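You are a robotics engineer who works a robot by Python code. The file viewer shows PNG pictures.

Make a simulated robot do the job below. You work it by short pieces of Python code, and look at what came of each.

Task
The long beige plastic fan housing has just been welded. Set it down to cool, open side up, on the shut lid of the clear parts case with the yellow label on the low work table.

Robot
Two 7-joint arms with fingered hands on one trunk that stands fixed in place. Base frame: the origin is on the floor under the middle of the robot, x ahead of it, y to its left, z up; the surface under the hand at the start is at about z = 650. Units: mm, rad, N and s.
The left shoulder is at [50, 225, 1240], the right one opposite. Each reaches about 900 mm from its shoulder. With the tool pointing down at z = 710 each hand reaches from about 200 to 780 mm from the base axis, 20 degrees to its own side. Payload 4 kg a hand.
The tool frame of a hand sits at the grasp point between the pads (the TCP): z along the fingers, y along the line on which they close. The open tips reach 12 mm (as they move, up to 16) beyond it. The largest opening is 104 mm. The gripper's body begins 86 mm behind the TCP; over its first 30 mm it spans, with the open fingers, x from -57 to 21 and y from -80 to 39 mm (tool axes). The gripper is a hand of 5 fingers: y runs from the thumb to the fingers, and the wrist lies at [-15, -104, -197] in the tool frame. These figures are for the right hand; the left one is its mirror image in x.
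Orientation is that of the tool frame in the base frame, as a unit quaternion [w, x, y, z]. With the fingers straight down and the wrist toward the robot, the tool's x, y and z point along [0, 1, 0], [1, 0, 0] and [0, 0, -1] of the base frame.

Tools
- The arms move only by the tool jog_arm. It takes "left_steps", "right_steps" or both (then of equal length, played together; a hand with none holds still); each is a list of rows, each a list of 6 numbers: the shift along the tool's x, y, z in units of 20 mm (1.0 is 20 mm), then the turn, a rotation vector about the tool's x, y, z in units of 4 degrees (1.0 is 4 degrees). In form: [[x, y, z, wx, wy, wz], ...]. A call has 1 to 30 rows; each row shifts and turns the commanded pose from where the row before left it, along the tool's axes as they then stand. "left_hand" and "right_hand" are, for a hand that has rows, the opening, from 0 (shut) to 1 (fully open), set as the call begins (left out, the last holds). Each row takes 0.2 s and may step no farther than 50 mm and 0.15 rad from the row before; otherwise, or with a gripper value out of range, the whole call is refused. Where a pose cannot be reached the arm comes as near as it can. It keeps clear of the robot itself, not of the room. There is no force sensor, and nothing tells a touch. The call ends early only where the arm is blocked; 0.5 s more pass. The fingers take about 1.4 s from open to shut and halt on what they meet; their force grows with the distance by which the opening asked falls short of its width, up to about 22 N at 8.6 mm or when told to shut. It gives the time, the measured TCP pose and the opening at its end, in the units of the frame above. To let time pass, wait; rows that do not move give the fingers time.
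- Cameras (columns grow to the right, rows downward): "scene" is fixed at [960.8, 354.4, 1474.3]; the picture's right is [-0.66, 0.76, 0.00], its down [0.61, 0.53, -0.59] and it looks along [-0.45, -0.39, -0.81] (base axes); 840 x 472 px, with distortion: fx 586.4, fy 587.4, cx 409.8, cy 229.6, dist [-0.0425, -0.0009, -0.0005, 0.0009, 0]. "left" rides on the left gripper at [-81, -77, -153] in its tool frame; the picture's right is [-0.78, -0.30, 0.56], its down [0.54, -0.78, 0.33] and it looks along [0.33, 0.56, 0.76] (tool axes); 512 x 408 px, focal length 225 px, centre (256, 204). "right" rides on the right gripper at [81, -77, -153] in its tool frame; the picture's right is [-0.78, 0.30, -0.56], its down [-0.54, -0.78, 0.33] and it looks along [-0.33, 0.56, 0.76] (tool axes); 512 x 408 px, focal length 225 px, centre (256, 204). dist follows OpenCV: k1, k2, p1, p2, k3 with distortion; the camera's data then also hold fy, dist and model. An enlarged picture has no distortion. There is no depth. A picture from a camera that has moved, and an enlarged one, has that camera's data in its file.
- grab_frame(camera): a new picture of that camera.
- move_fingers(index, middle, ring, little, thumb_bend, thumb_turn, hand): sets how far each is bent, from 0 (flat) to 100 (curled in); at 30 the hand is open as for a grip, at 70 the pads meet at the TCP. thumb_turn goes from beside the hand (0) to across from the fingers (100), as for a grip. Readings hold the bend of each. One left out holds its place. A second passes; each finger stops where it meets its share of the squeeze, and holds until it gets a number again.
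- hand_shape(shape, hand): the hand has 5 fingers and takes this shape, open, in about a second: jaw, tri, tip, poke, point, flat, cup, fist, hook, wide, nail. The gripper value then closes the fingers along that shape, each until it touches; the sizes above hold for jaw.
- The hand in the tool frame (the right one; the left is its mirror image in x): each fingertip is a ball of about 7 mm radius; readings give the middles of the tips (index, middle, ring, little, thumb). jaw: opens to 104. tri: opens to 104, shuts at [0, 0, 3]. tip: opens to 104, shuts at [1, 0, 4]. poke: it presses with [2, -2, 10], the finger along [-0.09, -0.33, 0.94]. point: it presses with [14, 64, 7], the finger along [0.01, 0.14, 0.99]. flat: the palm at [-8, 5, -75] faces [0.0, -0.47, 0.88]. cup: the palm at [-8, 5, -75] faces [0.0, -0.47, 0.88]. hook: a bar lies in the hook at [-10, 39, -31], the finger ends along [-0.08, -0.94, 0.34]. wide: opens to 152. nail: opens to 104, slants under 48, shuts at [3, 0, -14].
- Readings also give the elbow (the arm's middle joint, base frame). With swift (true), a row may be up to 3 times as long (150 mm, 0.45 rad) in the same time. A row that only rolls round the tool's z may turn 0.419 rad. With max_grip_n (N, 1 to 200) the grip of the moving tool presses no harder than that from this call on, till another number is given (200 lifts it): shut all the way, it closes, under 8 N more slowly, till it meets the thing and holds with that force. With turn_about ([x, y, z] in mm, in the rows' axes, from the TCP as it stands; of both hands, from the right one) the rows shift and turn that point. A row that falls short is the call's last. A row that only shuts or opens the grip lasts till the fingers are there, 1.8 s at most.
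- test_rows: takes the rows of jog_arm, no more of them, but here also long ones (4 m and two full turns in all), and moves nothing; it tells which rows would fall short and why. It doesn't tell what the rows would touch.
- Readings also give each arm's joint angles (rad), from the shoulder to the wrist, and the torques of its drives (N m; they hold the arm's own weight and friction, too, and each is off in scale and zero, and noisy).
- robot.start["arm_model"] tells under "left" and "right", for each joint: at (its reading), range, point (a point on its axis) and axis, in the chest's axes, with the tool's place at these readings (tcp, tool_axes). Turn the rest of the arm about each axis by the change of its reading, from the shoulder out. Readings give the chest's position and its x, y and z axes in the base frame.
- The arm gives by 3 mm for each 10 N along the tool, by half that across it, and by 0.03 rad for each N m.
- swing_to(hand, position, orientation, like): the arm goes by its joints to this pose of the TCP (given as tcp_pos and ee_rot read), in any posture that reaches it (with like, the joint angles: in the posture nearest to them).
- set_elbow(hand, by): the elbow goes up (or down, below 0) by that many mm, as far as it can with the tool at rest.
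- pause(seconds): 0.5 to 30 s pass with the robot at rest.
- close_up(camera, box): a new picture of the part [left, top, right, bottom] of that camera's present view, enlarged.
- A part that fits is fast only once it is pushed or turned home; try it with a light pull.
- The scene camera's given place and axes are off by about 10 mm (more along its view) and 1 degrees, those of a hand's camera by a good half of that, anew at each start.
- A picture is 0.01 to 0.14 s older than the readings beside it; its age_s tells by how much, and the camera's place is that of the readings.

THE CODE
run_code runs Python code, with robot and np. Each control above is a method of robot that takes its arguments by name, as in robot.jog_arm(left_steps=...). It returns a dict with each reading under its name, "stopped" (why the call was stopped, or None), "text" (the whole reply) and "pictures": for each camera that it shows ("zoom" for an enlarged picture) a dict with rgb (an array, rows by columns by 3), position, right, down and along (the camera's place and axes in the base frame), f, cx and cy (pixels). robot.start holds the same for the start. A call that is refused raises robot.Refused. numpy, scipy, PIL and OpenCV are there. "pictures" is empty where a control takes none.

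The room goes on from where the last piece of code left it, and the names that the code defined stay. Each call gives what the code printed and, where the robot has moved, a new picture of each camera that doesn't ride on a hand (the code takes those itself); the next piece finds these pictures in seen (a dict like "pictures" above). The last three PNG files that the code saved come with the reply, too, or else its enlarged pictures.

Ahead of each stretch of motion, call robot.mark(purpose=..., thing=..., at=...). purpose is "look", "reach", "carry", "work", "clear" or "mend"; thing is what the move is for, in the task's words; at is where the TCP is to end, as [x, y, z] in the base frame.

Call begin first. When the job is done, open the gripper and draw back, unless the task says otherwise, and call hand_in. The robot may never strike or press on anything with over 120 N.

Request:
begin()

```text
The code runs in /workdir/runs/start0.
clock: 0.0
left_tcp_pos: [503.4, 352.6, 962.1]
left_ee_rot: [0.001, 0.631, 0.776, 0.0]
left_opening: 103.5
left_shape: jaw
left_bend: [30.0, 30.0, 30.0, 30.0, 30.0, 97.0]
left_fingertips: [[-5.2, 57.1, 2.8], [10.4, 58.7, 4.7], [27.7, 60.1, -0.1], [43.6, 57.2, -19.5], [-0.4, -58.2, 1.6]]
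left_joint angles: [0.267, 0.817, -0.129, 2.087, 0.571, -1.553, 0.621]
left_joint torques: [10.78, 8.3, 5.94, 3.58, -0.42, 0.75, 0.04]
left_elbow: [131.2, 477.3, 1008.8]
right_tcp_pos: [540.0, -154.6, 979.6]
right_ee_rot: [0.0, 0.632, 0.775, -0.001]
right_opening: 103.5
right_shape: jaw
right_bend: [30.0, 30.0, 30.0, 30.0, 30.0, 97.0]
right_fingertips: [[5.5, 57.2, 2.8], [-10.6, 59.3, 3.9], [-27.4, 58.9, 0.1], [-43.0, 56.8, -19.1], [0.1, -58.7, 2.0]]
right_joint angles: [0.606, 0.492, -0.511, 2.016, 0.511, -1.646, 0.49]
right_joint torques: [14.31, 3.41, 5.66, 4.57, -0.46, 0.73, 0.23]
right_elbow: [242.2, -383.3, 994.2]
chest position: [-0.4, -1.1, 1240.3]
chest axes: [[1.0, 0.0, 0.0], [0.0, 1.0, 0.0], [0.0, 0.0, 1.0]]
at 0 s; pictures: scene
```

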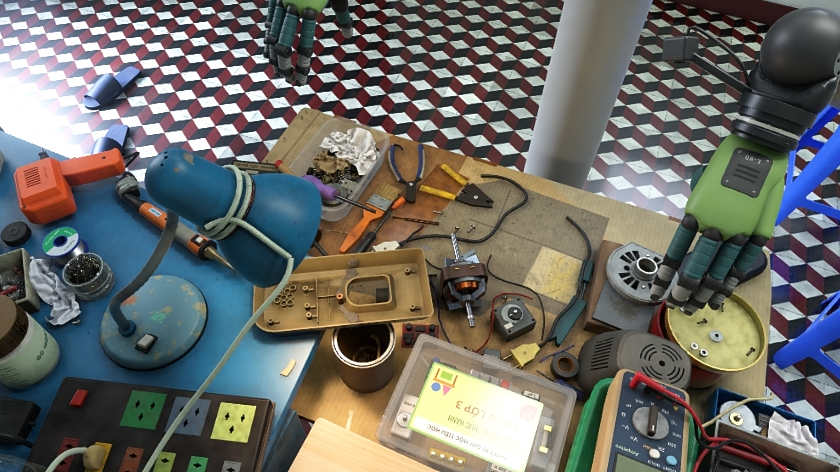

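```python
from PIL import Image
import json
print(robot.start.keys())
print(robot.start['arm_model'])
S=robot.start['pictures']['scene']
print({k:v for k,v in S.items() if k!='rgb'})
pics={}
for c in ['left','right']:
    r=robot.grab_frame(camera=c)
    p=r['pictures'][c]; pics[c+'0']=p
    print(c,{k:v for k,v in p.items() if k!='rgb'})
    Image.fromarray(p['rgb']).resize((1024,816),Image.LANCZOS).save(c+'0.png')
r=robot.close_up(camera='scene',box=[230,200,470,380])
p=r['pictures']['zoom'];pics['z_h']=p
print({k:v for k,v in p.items() if k!='rgb'},p['rgb'].shape)
Image.fromarray(p['rgb']).save('z.png')
```

```text
dict_keys(['stopped', 'text', 'clock', 'left_tcp_pos', 'left_ee_rot', 'left_opening', 'left_shape', 'left_bend', 'left_fingertips', 'left_joint angles', 'left_joint torques', 'left_elbow', 'right_tcp_pos', 'right_ee_rot', 'right_opening', 'right_shape', 'right_bend', 'right_fingertips', 'right_joint angles', 'right_joint torques', 'right_elbow', 'chest position', 'chest axes', 'pictures', 'arm_model'])
{'left': {'at': [0.26738, 0.81647, -0.12985, 2.08829, 0.5709, -1.55387, 0.62204], 'range': [[-1.15192, 2.96706], [-0.40143, 2.56563], [-2.56563, 2.56563], [0.03491, 2.51327], [-2.86234, 2.86234], [-2.00713, 2.00713], [-3.00197, 3.00197]], 'point': [[50.0, 155.0, 0.0], [50.0, 225.0, 0.0], [69.0, 301.5, -69.3], [133.0, 478.3, -227.7], [226.4, 443.9, -187.3], [397.7, 345.7, -80.6], [430.1, 352.4, -124.6]], 'axis': [[0.0, -1.0, 0.0], [0.9644, 0.0, 0.2643], [-0.181, -0.7287, 0.6604], [0.0661, -0.679, -0.7311], [-0.7633, 0.4375, -0.4754], [-0.2917, -0.8899, -0.3507], [-0.5894, -0.1216, 0.7987]], 'slides': [False, False, False, False, False, False, False], 'tcp': [503.0, 352.1, -277.9], 'tool_axes': [[-0.202, 0.9794, 0.0], [0.9794, 0.202, 0.0], [0.0, 0.0, -1.0]]},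 'right': {'at': [0.6065, 0.49253, -0.51156, 2.01655, 0.51156, -1.64567, 0.49096], 'range': [[-1.15192, 2.96706], [-0.40143, 2.56563], [-2.56563, 2.56563], [0.03491, 2.51327], [-2.86234, 2.86234], [-2.00713, 2.00713], [-3.00197, 3.00197]], 'point': [[50.0, -155.0, 0.0], [50.0, -225.0, 0.0], [102.7, -274.7, -76.0], [242.7, -381.9, -247.3], [317.1, -324.1, -195.5], [440.3, -191.0, -63.3], [472.7, -184.3, -107.2]], 'axis': [[0.0, -1.0, 0.0], [-0.8217, 0.0, -0.57], [0.5022, -0.4729, -0.724], [0.1672, -0.7683, 0.6178], [0.549, 0.5931, 0.589], [0.5467, -0.7878, 0.2837], [0.5894, 0.1214, -0.7987]], 'slides': [False, False, False, False, False, False, False], 'tcp': [539.5, -155.2, -260.6], 'tool_axes': [[-0.2017, 0.9794, 0.0], [0.9794, 0.2017, 0.0], [0.0, 0.0, -1.0]]}}
{'position': array([ 960.8,  354.4, 1474.3]), 'right': array([-0.6552,  0.7555,  0.    ]), 'down': array([ 0.6085,  0.5277, -0.5927]), 'along': array([-0.4478, -0.3883, -0.8054]), 'f': 586.4, 'cx': 409.8, 'cy': 229.6, 'fy': 587.4, 'dist': array([-0.0425, -0.0009, -0.0005,  0.0009,  0.    ]), 'model': 'radial', 'age_s': 0.094}
left {'position': array([ 444.2,  256.3, 1114.2]), 'right': array([-0.1332, -0.8192, -0.5578]), 'down': array([-0.8688,  0.3673, -0.332 ]), 'along': array([ 0.4768,  0.4404, -0.7607]), 'f': 225.2, 'cx': 256.0, 'cy': 204.0, 'age_s': 0.024}
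right {'position': array([ 448.5,  -91.7, 1132.6]), 'right': array([ 0.4473, -0.7   ,  0.5566]), 'down': array([-0.6521, -0.6813, -0.3327]), 'along': array([ 0.6121, -0.2141, -0.7612]), 'f': 225.2, 'cx': 256.0, 'cy': 204.0, 'age_s': 0.052}
{'position': array([ 960.8,  354.4, 1474.3]), 'right': array([-0.6552,  0.7555,  0.    ]), 'down': array([ 0.6085,  0.5277, -0.5927]), 'along': array([-0.4478, -0.3883, -0.8054]), 'f': 1537.2, 'cx': 578.4, 'cy': 77.6, 'age_s': 0.094} (475, 840, 3)
at 0 s; pictures: left0.png, right0.png, z.png
```

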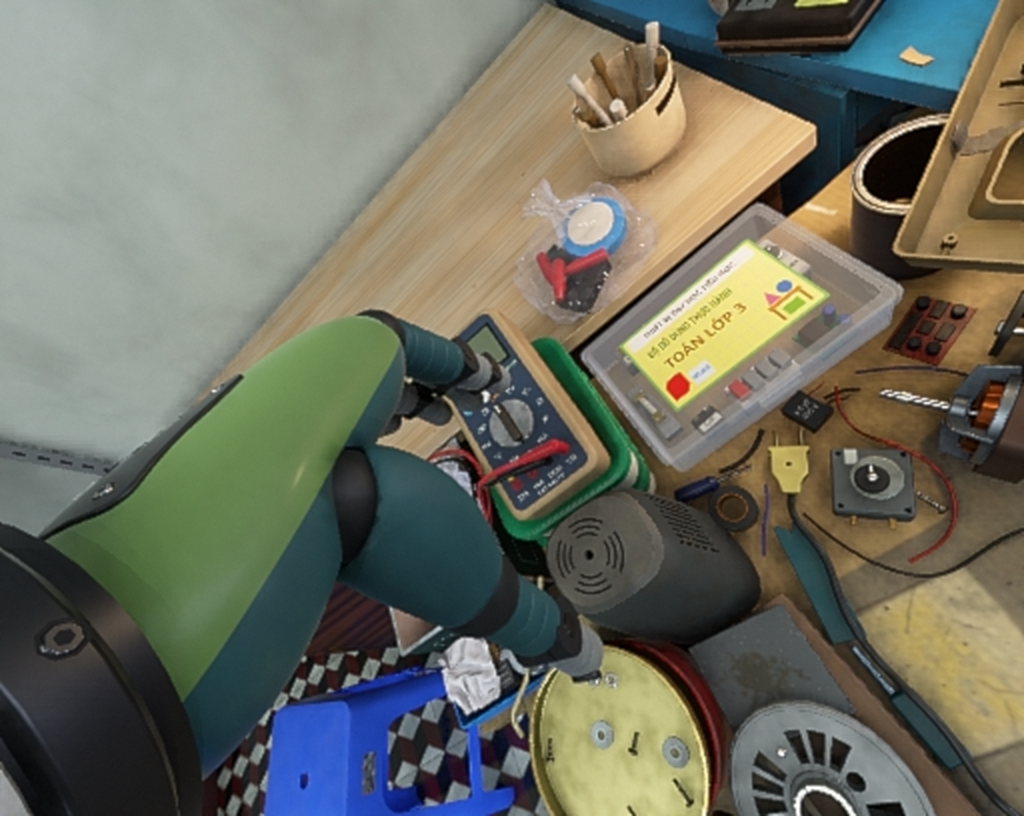

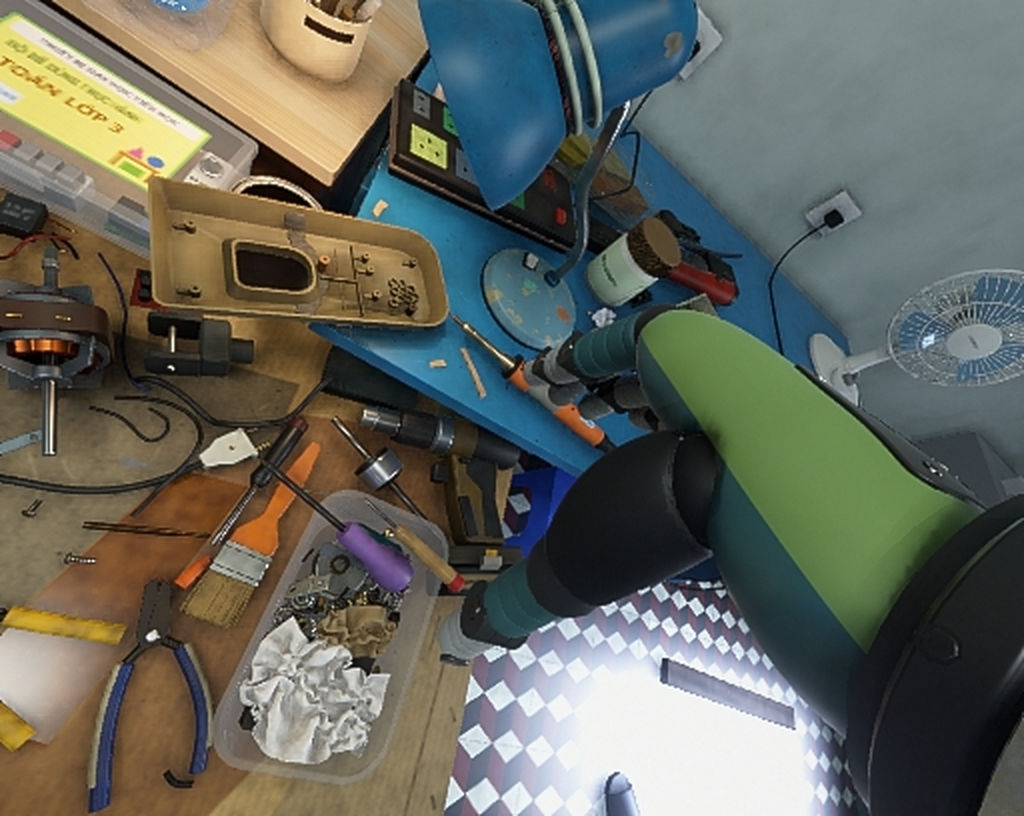

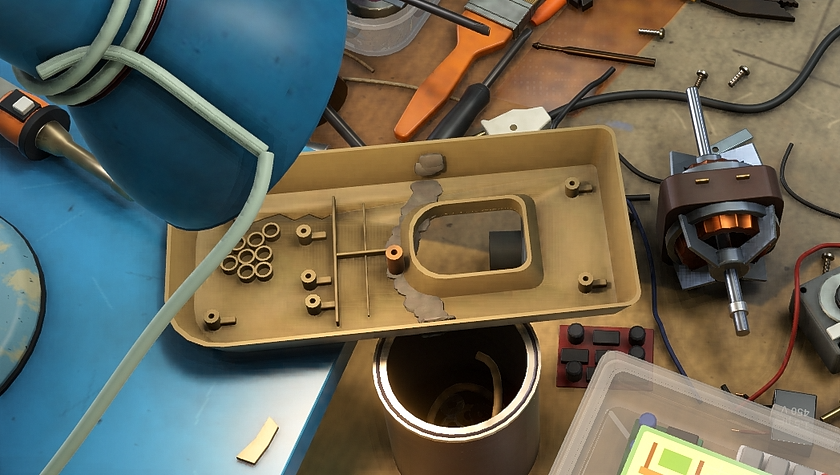

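```python
def zoom(cam,box,name):
    r=robot.close_up(camera=cam,box=box)
    p=r['pictures']['zoom'];pics[name]=p
    print(name,{k:v for k,v in p.items() if k in('f','cx','cy')},p['rgb'].shape)
    Image.fromarray(p['rgb']).save(name+'.png')
    return p
zoom('right',[60,70,240,200],'zr1')
zoom('left',[400,0,512,160],'zl1')
zoom('scene',[360,320,600,472],'zs2')
```

```text
zr1 {'f': 640.5, 'cx': 557.5, 'cy': 400.3} (408, 512, 3)
zl1 {'f': 574.2, 'cx': -140.8, 'cy': 520.2} (408, 512, 3)
zs2 {'f': 1800.0, 'cx': 201.9, 'cy': -277.7} (475, 840, 3)
at 0 s; pictures: zr1.png, zl1.png, zs2.png
```

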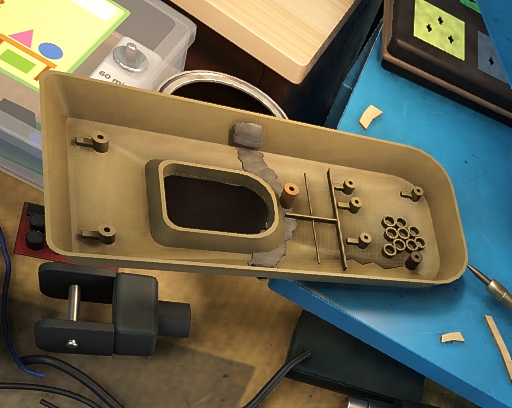

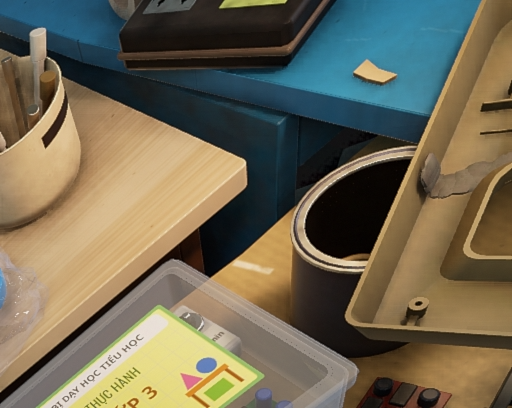

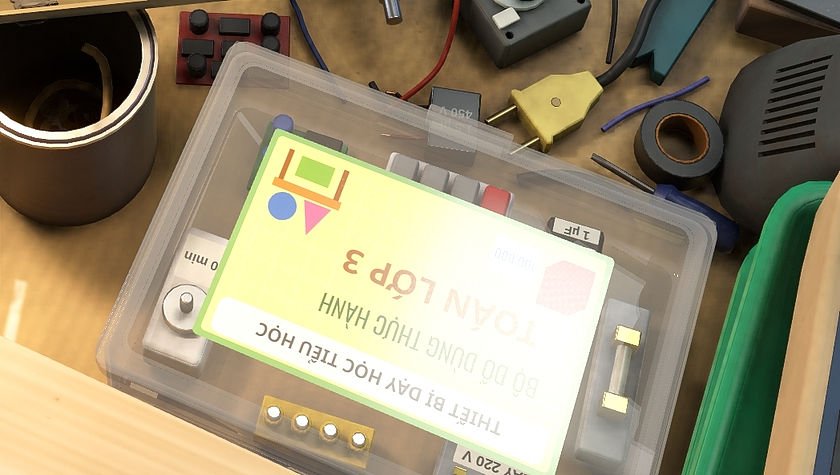

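```python
def up(name,s=2):
    p=pics[name]
    im=Image.fromarray(p['rgb']); im=im.resize((im.width*s,im.height*s),Image.LANCZOS); im.save(name+'.png')
zoom('left',[280,90,460,240],'zl2');up('zl2')
zoom('right',[0,0,180,143],'zr2');up('zr2')
up('zr1')
```

```text
zl2 {'f': 612.5, 'cx': -54.1, 'cy': 310.1} (408, 512, 3)
zr2 {'f': 640.5, 'cx': 728.2, 'cy': 580.3} (408, 512, 3)
at 0 s; pictures: zl2.png, zr2.png, zr1.png
```

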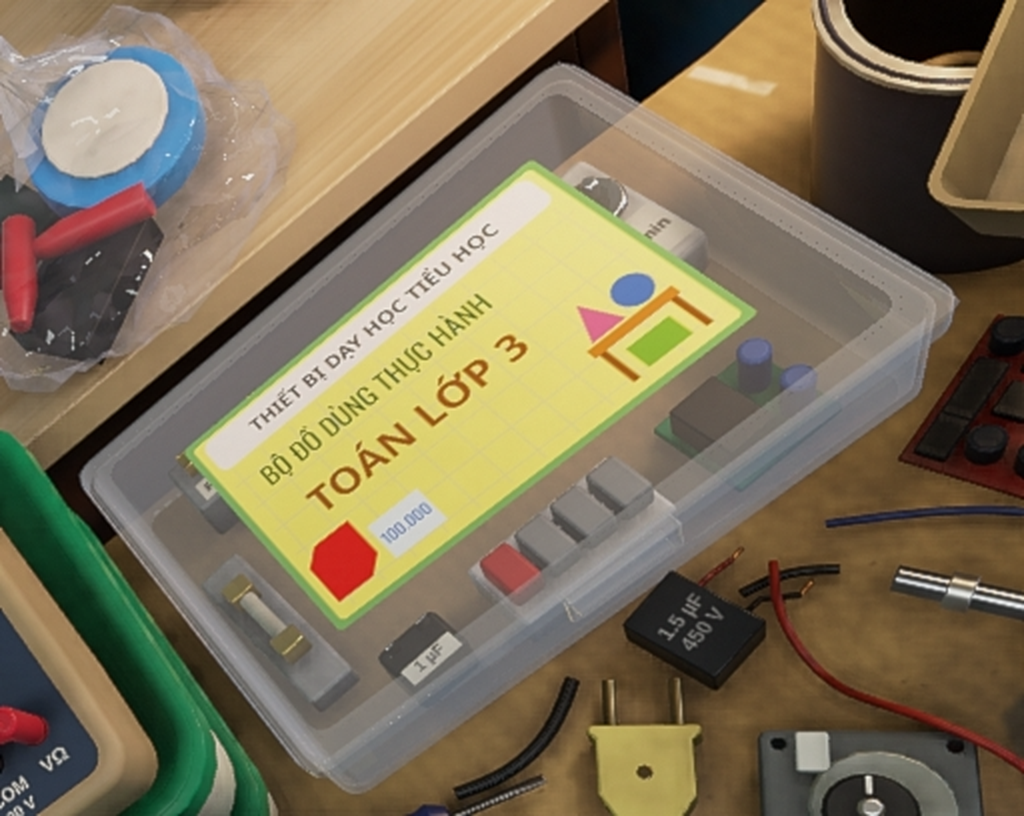

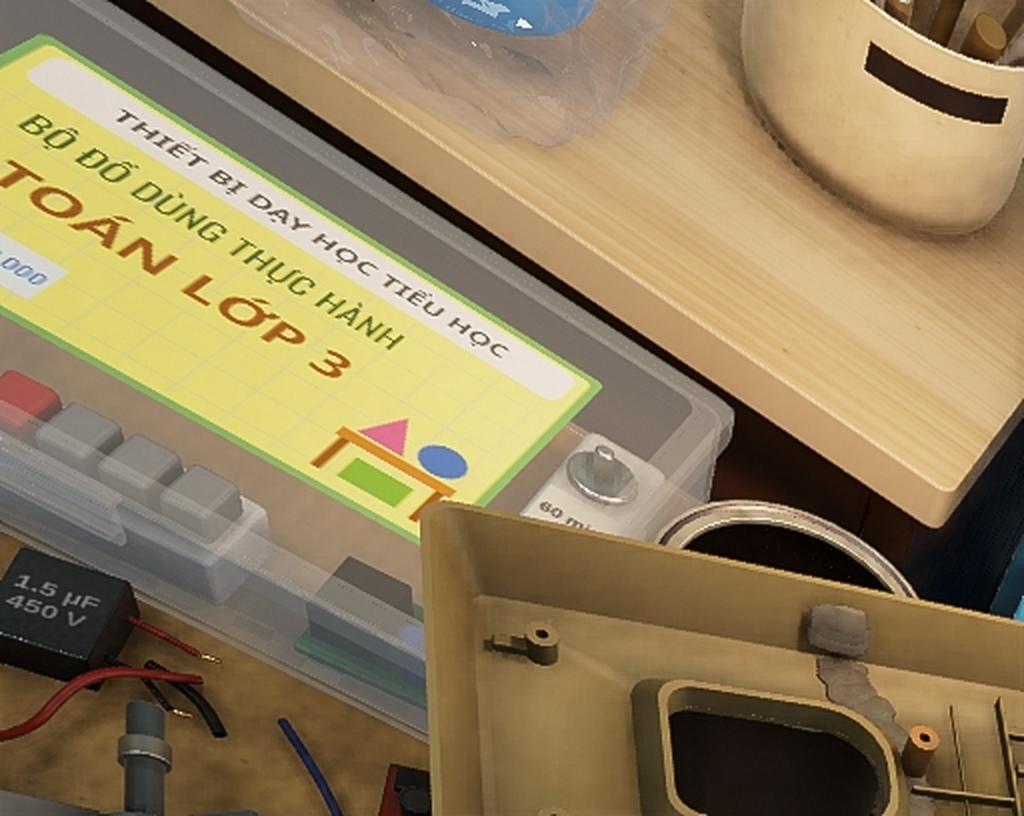

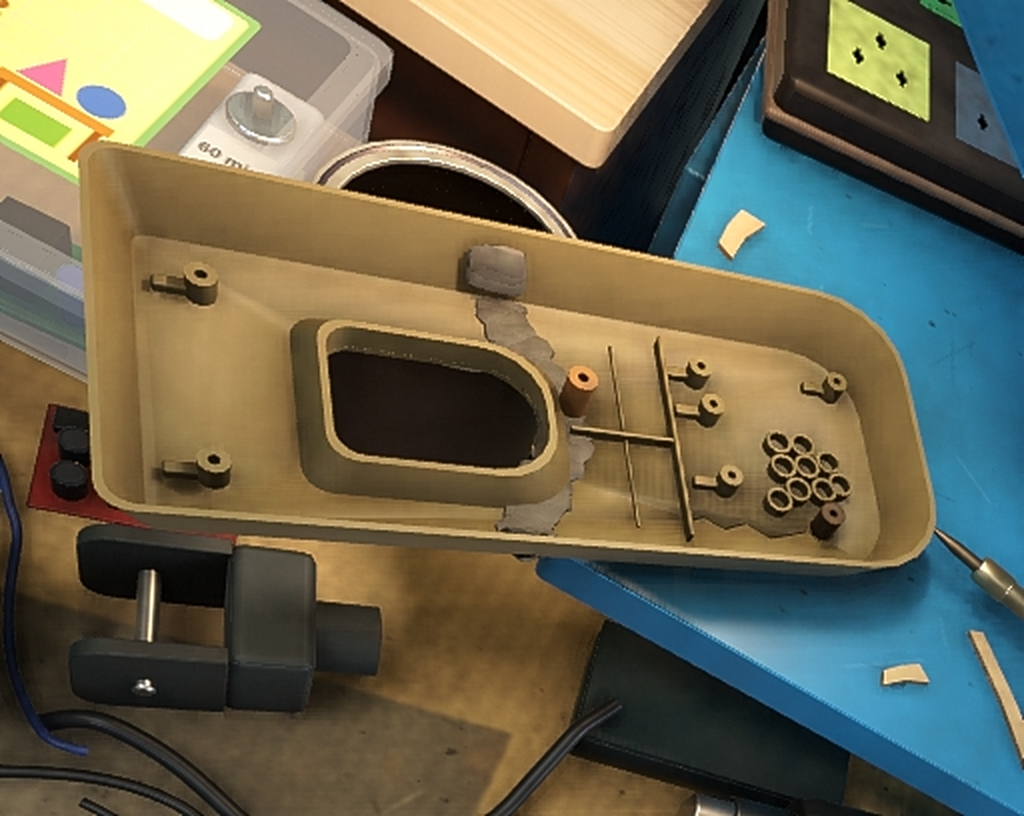

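```python
from scipy.optimize import least_squares
from scipy.spatial.transform import Rotation as Rot
pics['scene0']=S
camof={'z_h':'s','zs2':'s','scene0':'s','zr1':'r','zr2':'r','right0':'r','zl1':'l','zl2':'l','left0':'l'}
scale={'z_h':1,'zs2':1,'scene0':1,'zr1':2,'zr2':2,'right0':2,'zl1':1,'zl2':2,'left0':2}
obs={
'orange':[('z_h',395,252),('zr1',583,377)],
'bossA':[('z_h',572,182),('zr1',213,460)],
'bossB':[('z_h',585,277),('zr1',200,274),('zl1',418,303)],
'b1':[('z_h',313,299),('zr1',697,368)],
'b2':[('z_h',309,275),('zr1',711,404)],
'b3':[('z_h',303,231),('zr1',730,476)],
'b4':[('z_h',212,316),('zr1',834,382)],
'chip1':[('z_h',272,417),('zr1',729,259),('zl1',397,75)],
'chip2':[('z_h',237,459),('zr1',764,224),('zl1',367,59)],
'labDesk':[('zs2',275,128),('zl2',757,313)],
'labRed':[('zs2',614,258),('zl2',340,631)],
'labHoc':[('zs2',194,333),('zl2',531,160),('zr2',603,385)],
'labThiet':[('zl2',184,451),('zr2',42,33)],
'circle':[('zs2',282,206),('zl2',633,289),('zr2',443,461)],
'pinktip':[('zs2',309,235),('zl2',578,305),('zr2',409,418)],
'timer':[('zs2',186,297),('zr2',605,452)],
'bench':[('zl1',246,161),('zr1',608,133),('scene0',319,418.5)],
'plughole':[('zs2',556,102),('zl2',645,771)],
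'wiretip':[('zl2',741,551),('zr2',219,660),('zs2',383,135)],
'pliers':[('right0',153,637),('scene0',411,185)],
'screw':[('right0',69,558),('scene0',440,212.5)],
}
def camR(p): return np.array([p['right'],p['down'],p['along']],float)
corr={}
def proj(p,X,c=None):
    R=camR(p);C=np.array(p['position'],float)
    if c is not None:
        C=C+c[:3];R=R@Rot.from_rotvec(c[3:6]).as_matrix().T
    q=(np.atleast_2d(X)-C)@R.T
    x=q[:,0]/q[:,2];y=q[:,1]/q[:,2]
    if 'dist' in p:
        k1,k2,p1,p2,k3=p['dist'];r2=x*x+y*y;d=1+k1*r2+k2*r2*r2
        x,y=x*d+2*p1*x*y+p2*(r2+2*x*x),y*d+p1*(r2+2*y*y)+2*p2*x*y
    return np.stack([p['f']*x+p['cx'],p.get('fy',p['f'])*y+p['cy']],1)
def ray(p,u,v,c=None):
    R=camR(p);C=np.array(p['position'],float)
    if c is not None:
        C=C+c[:3];R=R@Rot.from_rotvec(c[3:6]).as_matrix().T
    x=(u-p['cx'])/p['f'];y=(v-p['cy'])/p.get('fy',p['f'])
    if 'dist' in p:
        x0,y0=x,y;k1,k2,p1,p2,k3=p['dist']
        for _ in range(10):
            r2=x*x+y*y;d=1+k1*r2+k2*r2*r2
            x,y=(x0-2*p1*x*y-p2*(r2+2*x*x))/d,(y0-p1*(r2+2*y*y)-2*p2*x*y)/d
    d=np.array([x,y,1.])@R
    return C,d/np.linalg.norm(d)
def rayn(n,u,v): return ray(pics[n],u/scale[n],v/scale[n],corr.get(camof[n]))
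def tri(ob):
    A=np.zeros((3,3));b=np.zeros(3)
    for n,u,v in ob:
        C,d=rayn(n,u,v);M=np.eye(3)-np.outer(d,d);A+=M;b+=M@C
    return np.linalg.solve(A,b)
def onz(n,u,v,z):
    C,d=rayn(n,u,v);return C+d*(z-C[2])/d[2]
names=list(obs)
X0=np.array([tri(obs[k]) for k in names])
sig={'s':[8,8,10,.012,.012,.012],'l':[4,4,4,.007,.007,.007],'r':[4,4,4,.007,.007,.007]}
def res(x):
    cs={k:x[6*i:6*i+6] for i,k in enumerate('slr')};X=x[18:].reshape(-1,3);o=[]
    for k in 'slr':o+=list(cs[k]/sig[k])
    for j,k in enumerate(names):
        for n,u,v in obs[k]:
            e=proj(pics[n],X[j],cs[camof[n]])[0]-np.array([u,v])/scale[n]
            o+=list(e/1.0)
    return np.array(o)
sol=least_squares(res,np.r_[np.zeros(18),X0.ravel()],loss='soft_l1',x_scale='jac')
corr={k:sol.x[6*i:6*i+6] for i,k in enumerate('slr')}
np.set_printoptions(precision=3,suppress=True,linewidth=150)
print(corr)
P={k:sol.x[18:].reshape(-1,3)[j] for j,k in enumerate(names)}
for j,k in enumerate(names):
    print(k,X0[j].round(1),P[k].round(1),[ (proj(pics[n],P[k],corr[camof[n]])[0]-np.array([u,v])/scale[n]).round(1).tolist() for n,u,v in obs[k]])
```

```text
{'s': array([-4.498,  5.091, -4.463,  0.008,  0.012,  0.009]), 'l': array([ 3.183,  0.745,  1.712,  0.002, -0.001, -0.   ]), 'r': array([-1.631, -2.024, -0.947, -0.005, -0.002, -0.003])}
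orange [715.2  25.3 773.9] [710.4  27.5 770.4] [[-0.7, -0.1], [-0.8, -0.1]]
bossA [616.5  61.6 764.4] [611.6  63.7 761. ] [[-0.1, 0.0], [-0.1, -0.0]]
bossB [653.3 105.8 760.3] [651.1 108.4 761.1] [[0.7, 0.4], [0.1, 0.1], [0.3, -0.4]]
b1 [759.5  10.  764.7] [754.7  12.1 761.2] [[0.6, 0.1], [0.8, 0.1]]
b2 [751.6  -2.1 765.2] [746.7   0.1 761.6] [[-0.0, -0.0], [-0.0, -0.0]]
b3 [735.3 -24.4 764.4] [730.5 -22.3 760.9] [[0.1, 0.0], [0.1, 0.0]]
b4 [800.9 -21.4 765.1] [796.  -19.2 761.4] [[0.1, 0.0], [0.2, 0.0]]
chip1 [814.4  37.6 751. ] [810.9  40.9 751.9] [[-0.2, 0.2], [-0.4, -0.4], [0.4, 0.1]]
chip2 [840.6  41.3 751.2] [836.9  44.5 752. ] [[-0.2, -0.1], [-0.4, 0.1], [-0.2, -0.1]]
labDesk [680.7 161.  693.8] [675.5 170.1 709.5] [[0.6, 0.5], [0.8, -0.5]]
labRed [628.1 313.4 693.7] [624.  317.9 710.4] [[0.4, 0.1], [0.6, -0.4]]
labHoc [772.1 200.9 708.5] [768.8 203.5 710.2] [[-0.4, -0.2], [-0.4, 0.2], [-0.2, 0.0]]
labThiet [708.6 346.6 721.6] [716.4 350.5 711.9] [[0.3, 0.7], [0.3, -0.4]]
circle [704.3 193.5 709.1] [701.6 196.  710.7] [[0.6, -0.2], [-0.5, -0.3], [0.5, 0.4]]
pinktip [707.1 209.8 709.2] [704.4 212.3 710.7] [[-1.8, -0.4], [-1.2, 0.4], [-0.5, 0.1]]
timer [761.9 186.  702.7] [756.6 188.8 699.5] [[0.5, -0.0], [0.8, 0.1]]
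bench [842.8 111.1 723.1] [839.3 114.  724.2] [[0.5, 0.5], [0.1, -0.6], [-0.5, 0.1]]
plughole [562.2 244.7 648.3] [560.1 251.5 668.5] [[-0.5, -0.3], [-0.7, 0.4]]
wiretip [626.8 195.5 655.8] [624.3 197.8 657.3] [[-0.3, -0.7], [-0.4, 0.5], [-0.0, -0.0]]
pliers [426.9 -97.2 661.6] [421.5 -96.6 657.9] [[-0.5, -0.0], [-0.8, 0.0]]
screw [439.8 -15.9 662.9] [433.4 -14.2 658.4] [[0.4, 0.0], [0.7, -0.1]]
at 0 s; pictures: none, as the robot has not moved
```

```python
import cv2
def ortho(n,z,x0,x1,y0,y1,s=3,c=None):
    # picture: up = +x, left = +y
    xs=np.arange(x1,x0,-1/s);ys=np.arange(y1,y0,-1/s)
    XX,YY=np.meshgrid(xs,ys,indexing='ij')
    X=np.stack([XX.ravel(),YY.ravel(),np.full(XX.size,z)],1)
    uv=proj(pics[n],X,corr.get(camof[n]) if c is None else c).astype(np.float32)-0.5
    im=cv2.remap(pics[n]['rgb'],uv[:,0].reshape(XX.shape),uv[:,1].reshape(XX.shape),cv2.INTER_CUBIC)
    im=np.ascontiguousarray(im)
    return im
def grid(im,x0,x1,y0,y1,s,step=50):
    im=im.copy()
    for x in range(int(np.ceil(x0/step)*step),int(x1),step):
        r=int((x1-x)*s);cv2.line(im,(0,r),(im.shape[1],r),(255,255,255),1);cv2.putText(im,str(x),(2,r-2),0,.45,(255,0,0),1)
    for y in range(int(np.ceil(y0/step)*step),int(y1),step):
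        c=int((y1-y)*s);cv2.line(im,(c,0),(c,im.shape[0]),(255,255,255),1);cv2.putText(im,str(y),(c+2,12),0,.45,(255,0,0),1)
    return im
box=(550,860,-100,180)
for z in (775,781,787):
    a=ortho('z_h',z,*box,s=3);b=ortho('zr1',z,*box,s=3)
    Image.fromarray(grid((a*.5+b*.5).astype(np.uint8),*box,3)).save(f'o{z}.png')
print(tri([('z_h',641,297),('zr1',84,150),('zl1',345,317)]))
print(tri([('z_h',612,127),('zr1',100,497)]))
```

```text
[648.585 141.861 777.286]
[577.952  62.653 776.609]
at 0 s; pictures: o775.png, o781.png, o787.png
```

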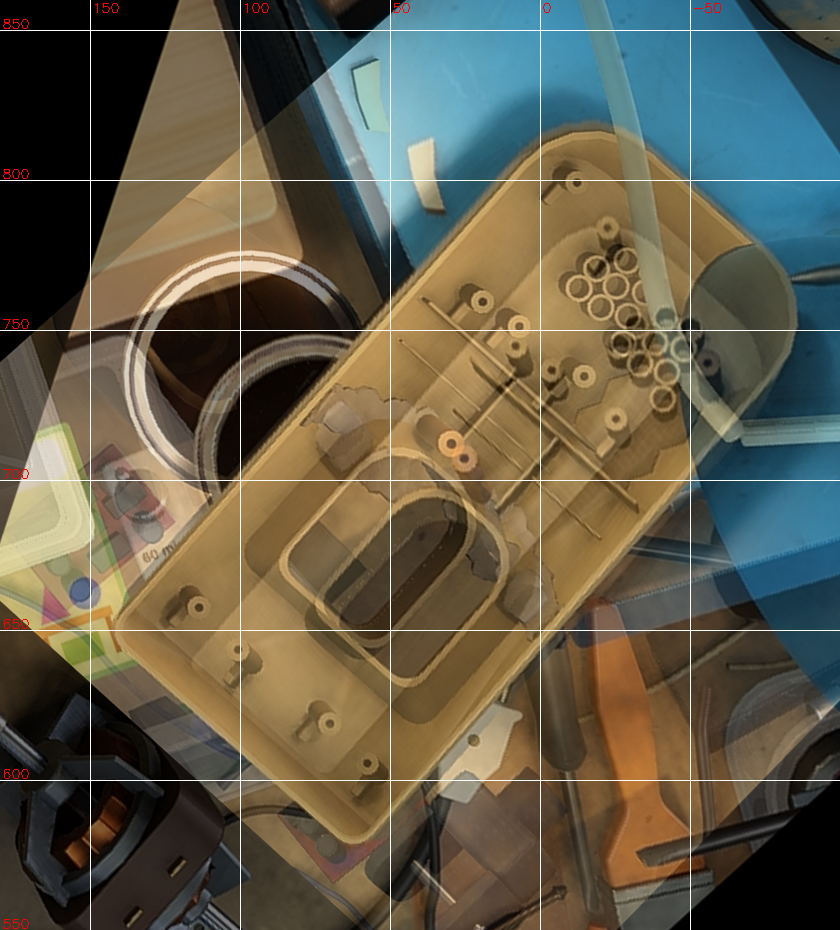

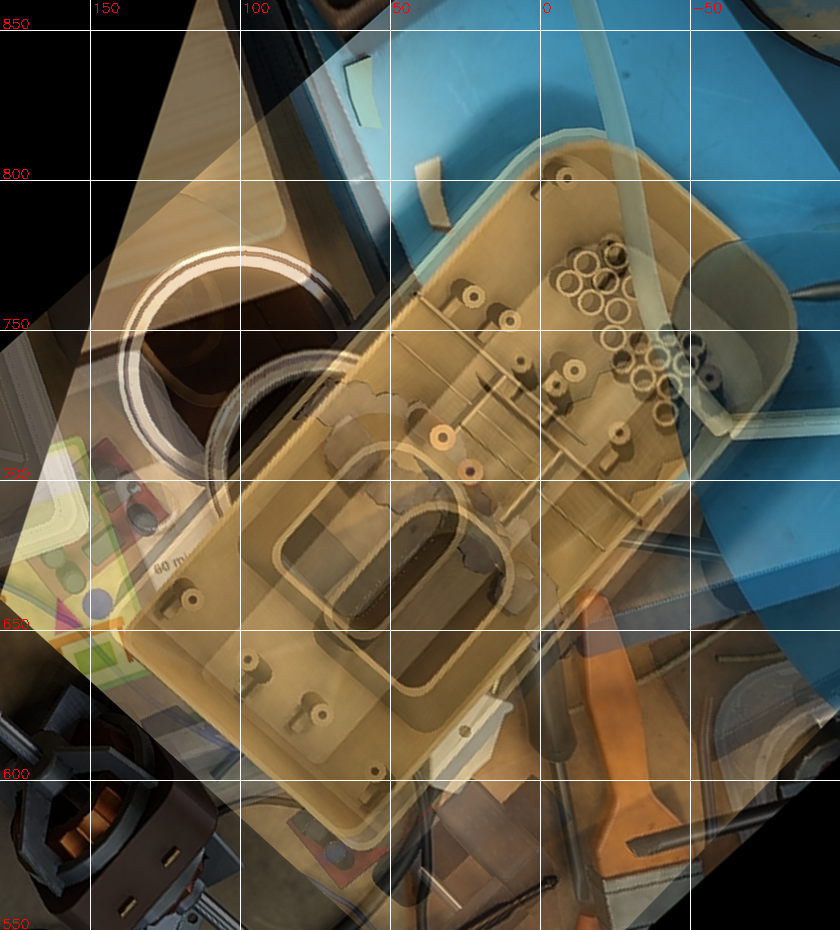

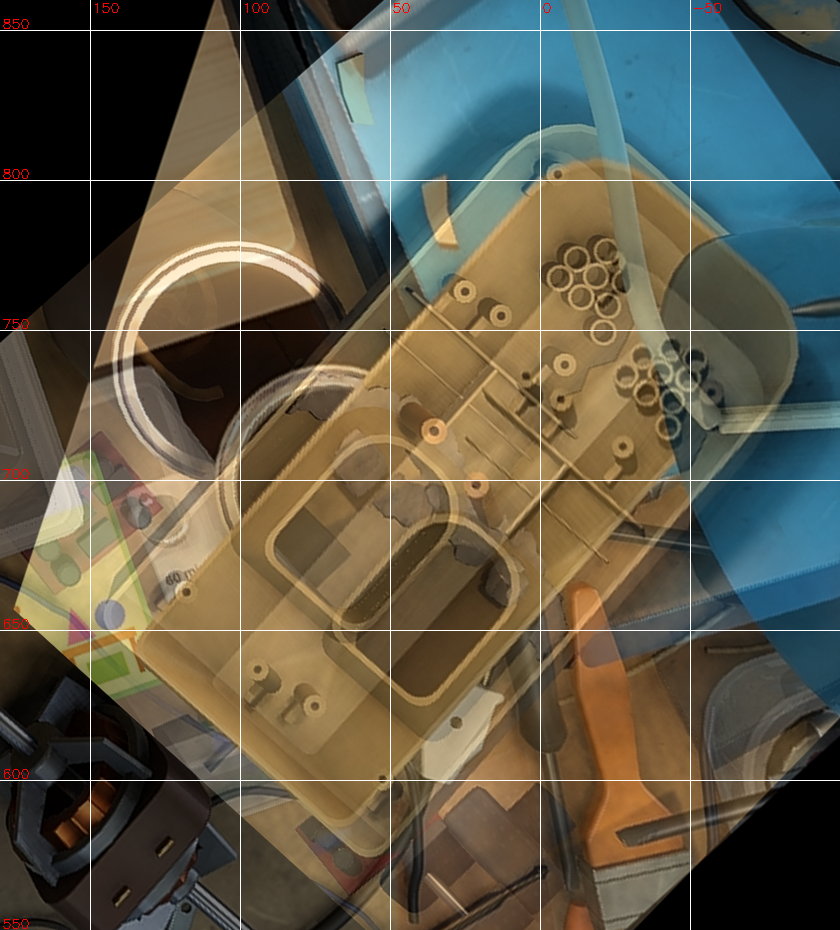

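```python
box=(540,880,20,460)
a=ortho('zs2',710,*box,s=2.4);b=ortho('left0',710,*box,s=2.4)
Image.fromarray(grid(a,*box,2.4)).save('a.png');Image.fromarray(grid(ortho('zl2',710,*box,s=2.4),*box,2.4)).save('b.png')
zoom('left',[190,130,370,290],'zl3');up('zl3');camof['zl3']='l';scale['zl3']=2
```

```text
zl3 {'f': 574.2, 'cx': 194.8, 'cy': 188.7} (408, 512, 3)
at 0 s; pictures: a.png, b.png, zl3.png
```

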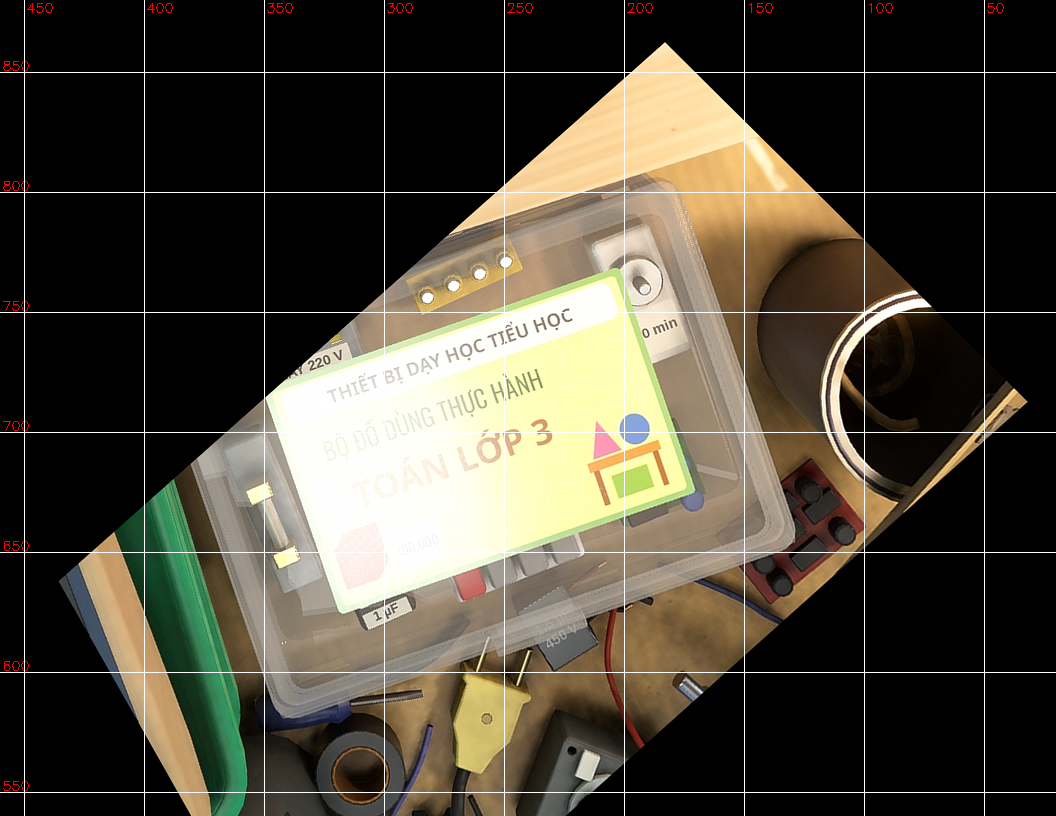

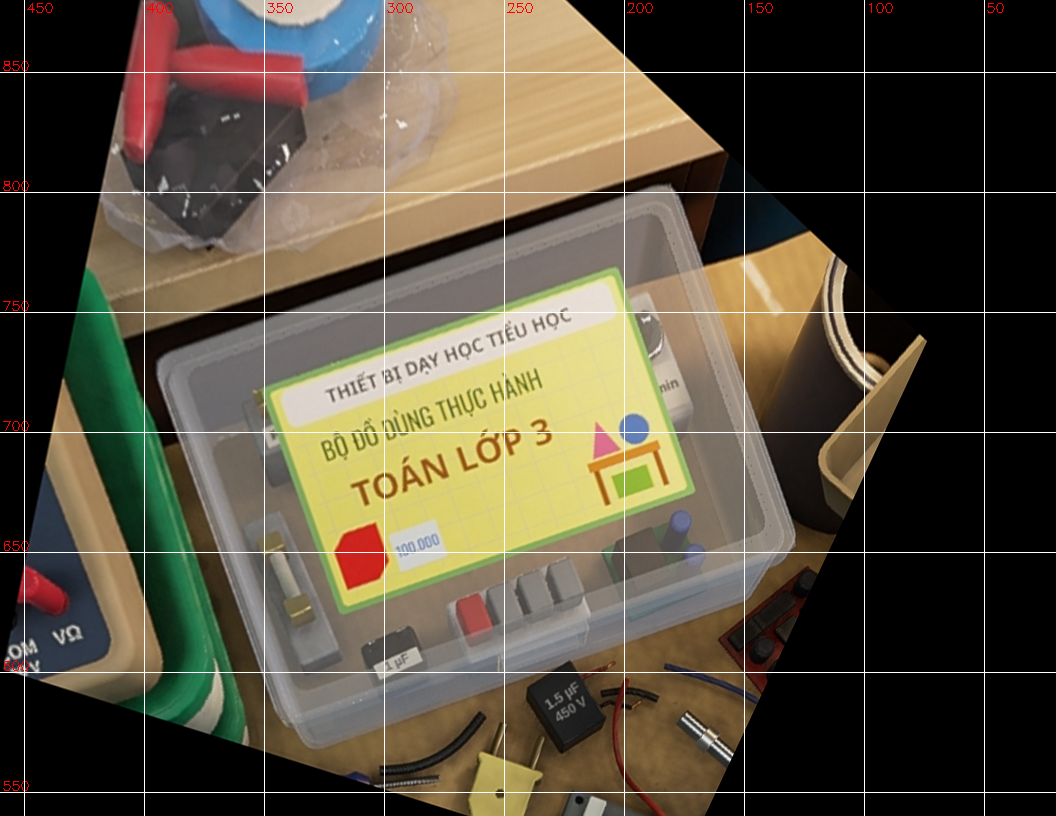

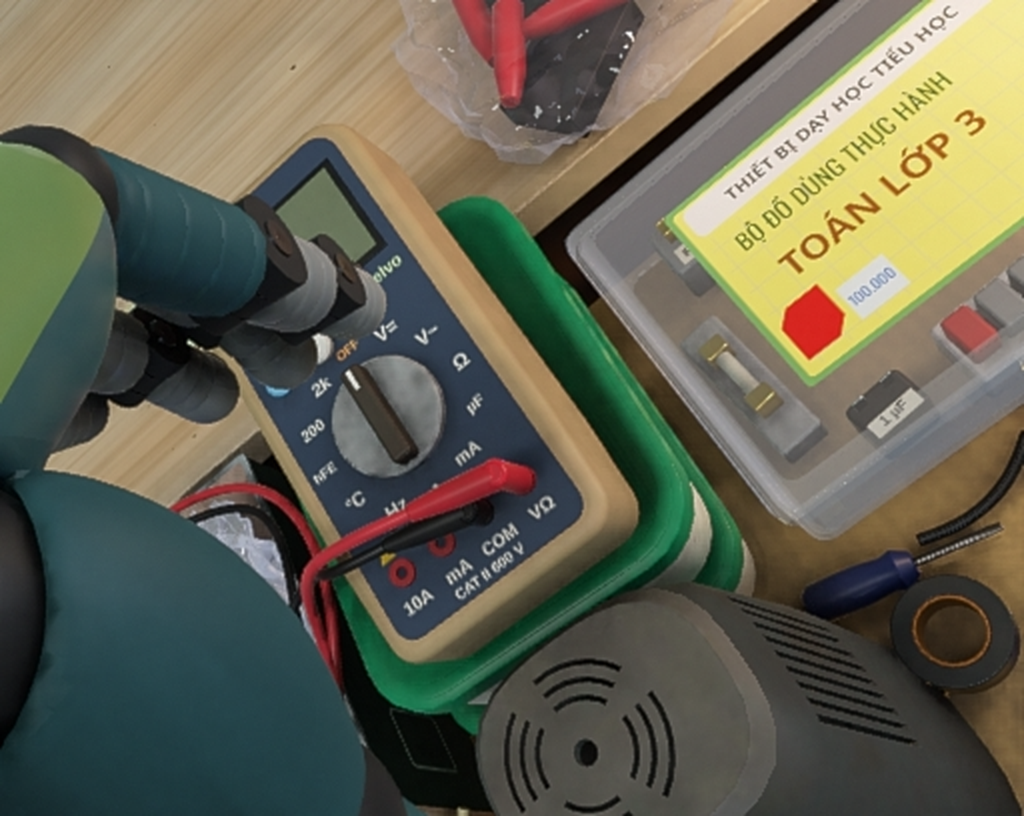

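```python
zoom('scene',[80,120,400,380],'zs3');camof['zs3']='s';scale['zs3']=1
zoom('scene',[520,310,780,472],'zs4');camof['zs4']='s';scale['zs4']=1
zoom('right',[180,0,380,160],'zr3');up('zr3');camof['zr3']='r';scale['zr3']=2
```

```text
zs3 {'f': 1053.3, 'cx': 730.7, 'cy': 199.5} (475, 840, 3)
zs4 {'f': 1657.4, 'cx': -272.4, 'cy': -227.5} (475, 840, 3)
zr3 {'f': 574.2, 'cx': 194.8, 'cy': 520.2} (408, 512, 3)
at 0 s; pictures: zs3.png, zs4.png, zr3.png
```

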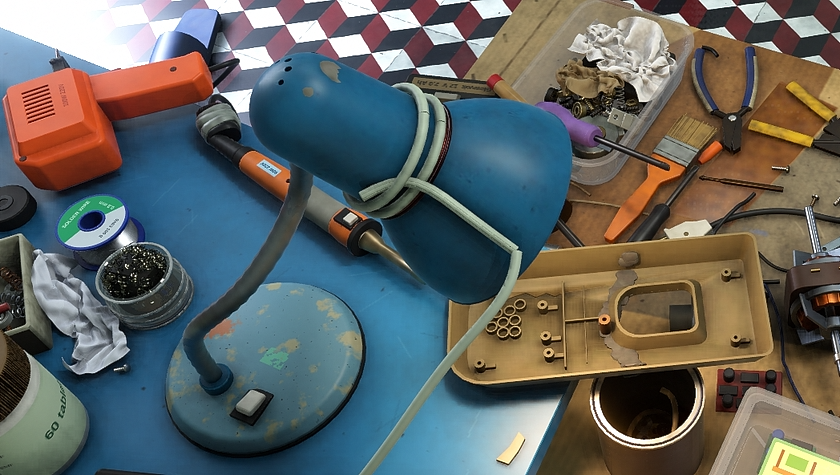

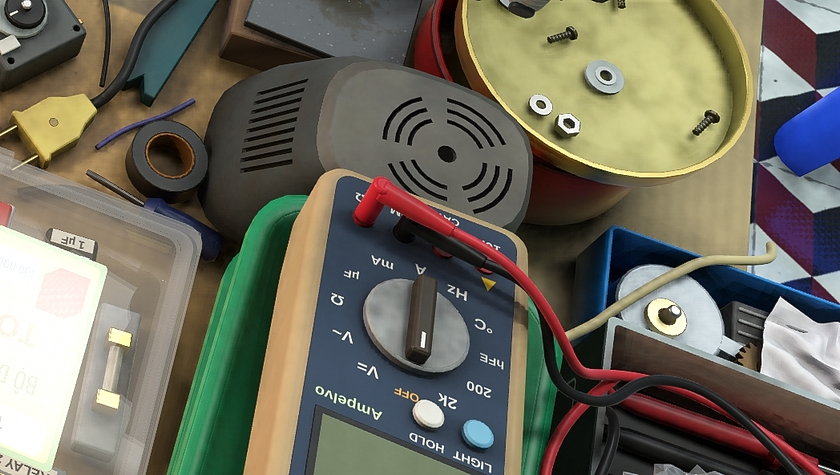

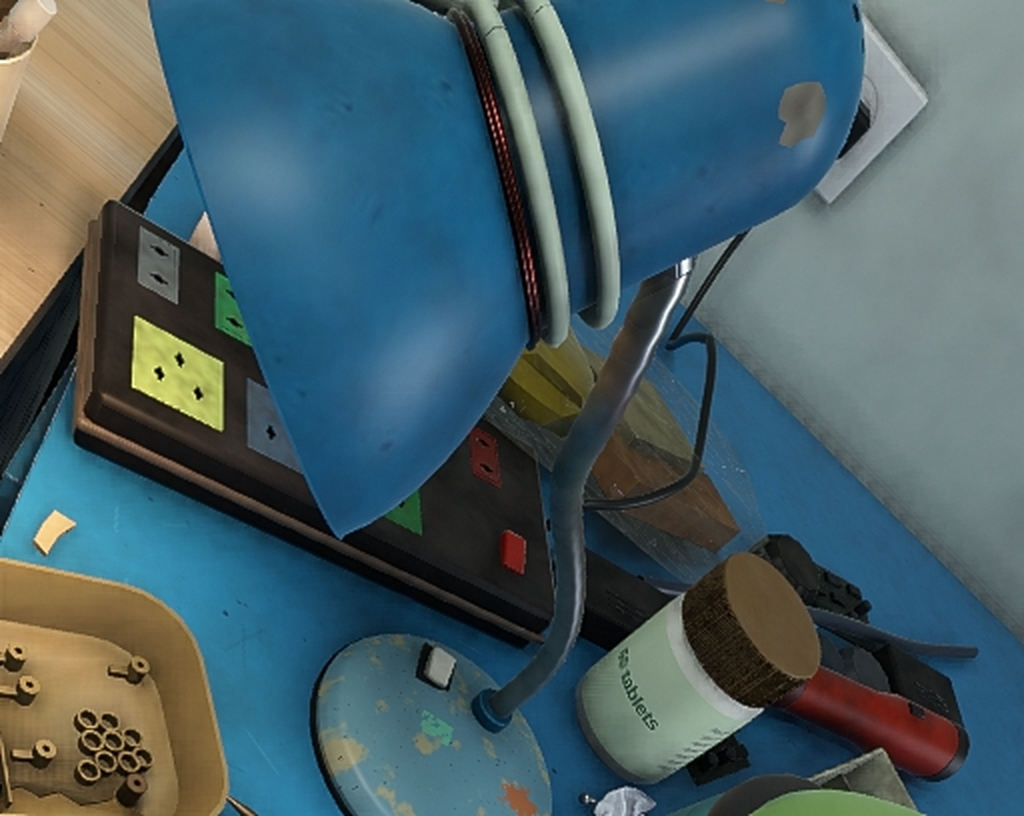

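```python
print('lamp chip',tri([('zs3',330,70),('zr3',803,113)]))
print('lamp switch',tri([('zs3',250,402),('zr3',440,665)]))
print('neck base',tri([('zs3',215,378),('zr3',493,708)]))
print('iron tip',tri([('zs3',422,285),('zr1',936,530)]))
print('motorcover hole',tri([('zs4',447,153),('zl3',586,752)]))
print('meter knob',tri([('zs4',423,340),('zl3',353,381)]))
print('red plug top',tri([('zs4',381,182),('zl3',497,467)]))
print('meter V',tri([('zs4',337,299),('zl3',461,361)]))
print('basket corner',tri([('zs4',262,208),('zl3',688,535)]))
print('motor shaft',tri([('z_h',742,331),('zl2',903,578)]))
# lamp rim circle fit
pts=[('zr3',340,538),('zr3',300,462),('zr3',250,340),('zr3',205,210),('zr3',170,95),('zr3',150,5),
     ('zs3',572,150),('zs3',568,190),('zs3',552,232),('zs3',525,270),('zs3',495,295),('zs3',465,303),('zs3',560,120)]
def circ(x):
    c=x[:3];th,ph,r=x[3:]
    n=np.array([np.sin(th)*np.cos(ph),np.sin(th)*np.sin(ph),np.cos(th)])
    a=np.cross(n,[0,0,1.]);a/=np.linalg.norm(a);b=np.cross(n,a)
    t=np.linspace(0,2*np.pi,1500)
    return c+r*(np.outer(np.cos(t),a)+np.outer(np.sin(t),b)),n
def rs(x):
    Q,n=circ(x);o=[]
    for nm,u,v in pts:
        o.append(np.min(np.linalg.norm(proj(pics[nm],Q,corr[camof[nm]])-np.array([u,v])/scale[nm],axis=1)))
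    return o
best=None
for z in (950,1000,1050):
  for ph in (0.5,1.5,2.5):
    c0=onz('zs3',490,205,z)
    s=least_squares(rs,np.r_[c0,2.3,ph,65],x_scale=[10,10,10,.1,.1,5],diff_step=1e-3)
    if best is None or s.cost<best.cost:best=s
Q,n=circ(best.x);print(best.cost,best.x,n,Q.min(0),Q.max(0));lampQ=Q
print(Q[::125].round(0))
def ortho2(n,z,c,ang,L,W,s=3):
    a=np.array([np.cos(ang),np.sin(ang)]);b=np.array([-a[1],a[0]])
    U,V=np.meshgrid(np.arange(-L,L,1/s),np.arange(W,-W,-1/s))
    X=np.stack([c[0]+U*a[0]+V*b[0],c[1]+U*a[1]+V*b[1],np.full(U.shape,z)],-1).reshape(-1,3)
    uv=proj(pics[n],X,corr.get(camof[n])).astype(np.float32)-0.5
    im=np.ascontiguousarray(cv2.remap(pics[n]['rgb'],uv[:,0].reshape(U.shape),uv[:,1].reshape(U.shape),cv2.INTER_CUBIC))
    for u in range(-200,201,50):
        cc=int((u+L)*s);cv2.line(im,(cc,0),(cc,im.shape[0]),(255,255,255),1);cv2.putText(im,str(u),(cc+2,12),0,.45,(255,0,0),1)
    for v in range(-150,151,50):
        r=int((W-v)*s);cv2.line(im,(0,r),(im.shape[1],r),(255,255,255),1);cv2.putText(im,str(v),(2,r-2),0,.45,(255,0,0),1)
    return im
Hc=np.array([705,25.]);Ha=np.radians(-41)
Image.fromarray(np.vstack([ortho2(n,776,Hc,Ha,150,80,3) for n in('z_h','zr1')])).save('a.png')
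Image.fromarray(np.vstack([ortho2(n,751,Hc,Ha,160,115,2.6) for n in('z_h','zr1')])).save('b.png')
```

```text
lamp chip [ 798.7    -68.519 1049.69 ]
lamp switch [ 928.499 -109.515  775.39 ]
neck base [ 934.527 -143.258  777.122]
iron tip [779.9   -90.58  769.293]
motorcover hole [507.748 406.377 775.927]
meter knob [624.993 430.852 840.554]
red plug top [578.285 387.68  839.564]
meter V [624.854 399.346 824.912]
basket corner [571.902 360.805 752.743]
motor shaft [587.26  170.968 689.805]
2.711038495848246 [757.008   1.544 942.071   2.435   2.41   65.366] [-0.483  0.434 -0.761] [699.77  -57.356 899.645] [814.246  60.443 984.497]
[[801.  50. 942.]
 [813.  27. 921.]
 [811.  -3. 905.]
 [794. -32. 900.]
 [767. -52. 905.]
 [738. -57. 921.]
 [713. -47. 942.]
 [701. -24. 963.]
 [703.   6. 979.]
 [720.  35. 984.]
 [747.  55. 979.]
 [777.  60. 963.]]
at 0 s; pictures: a.png, b.png
```

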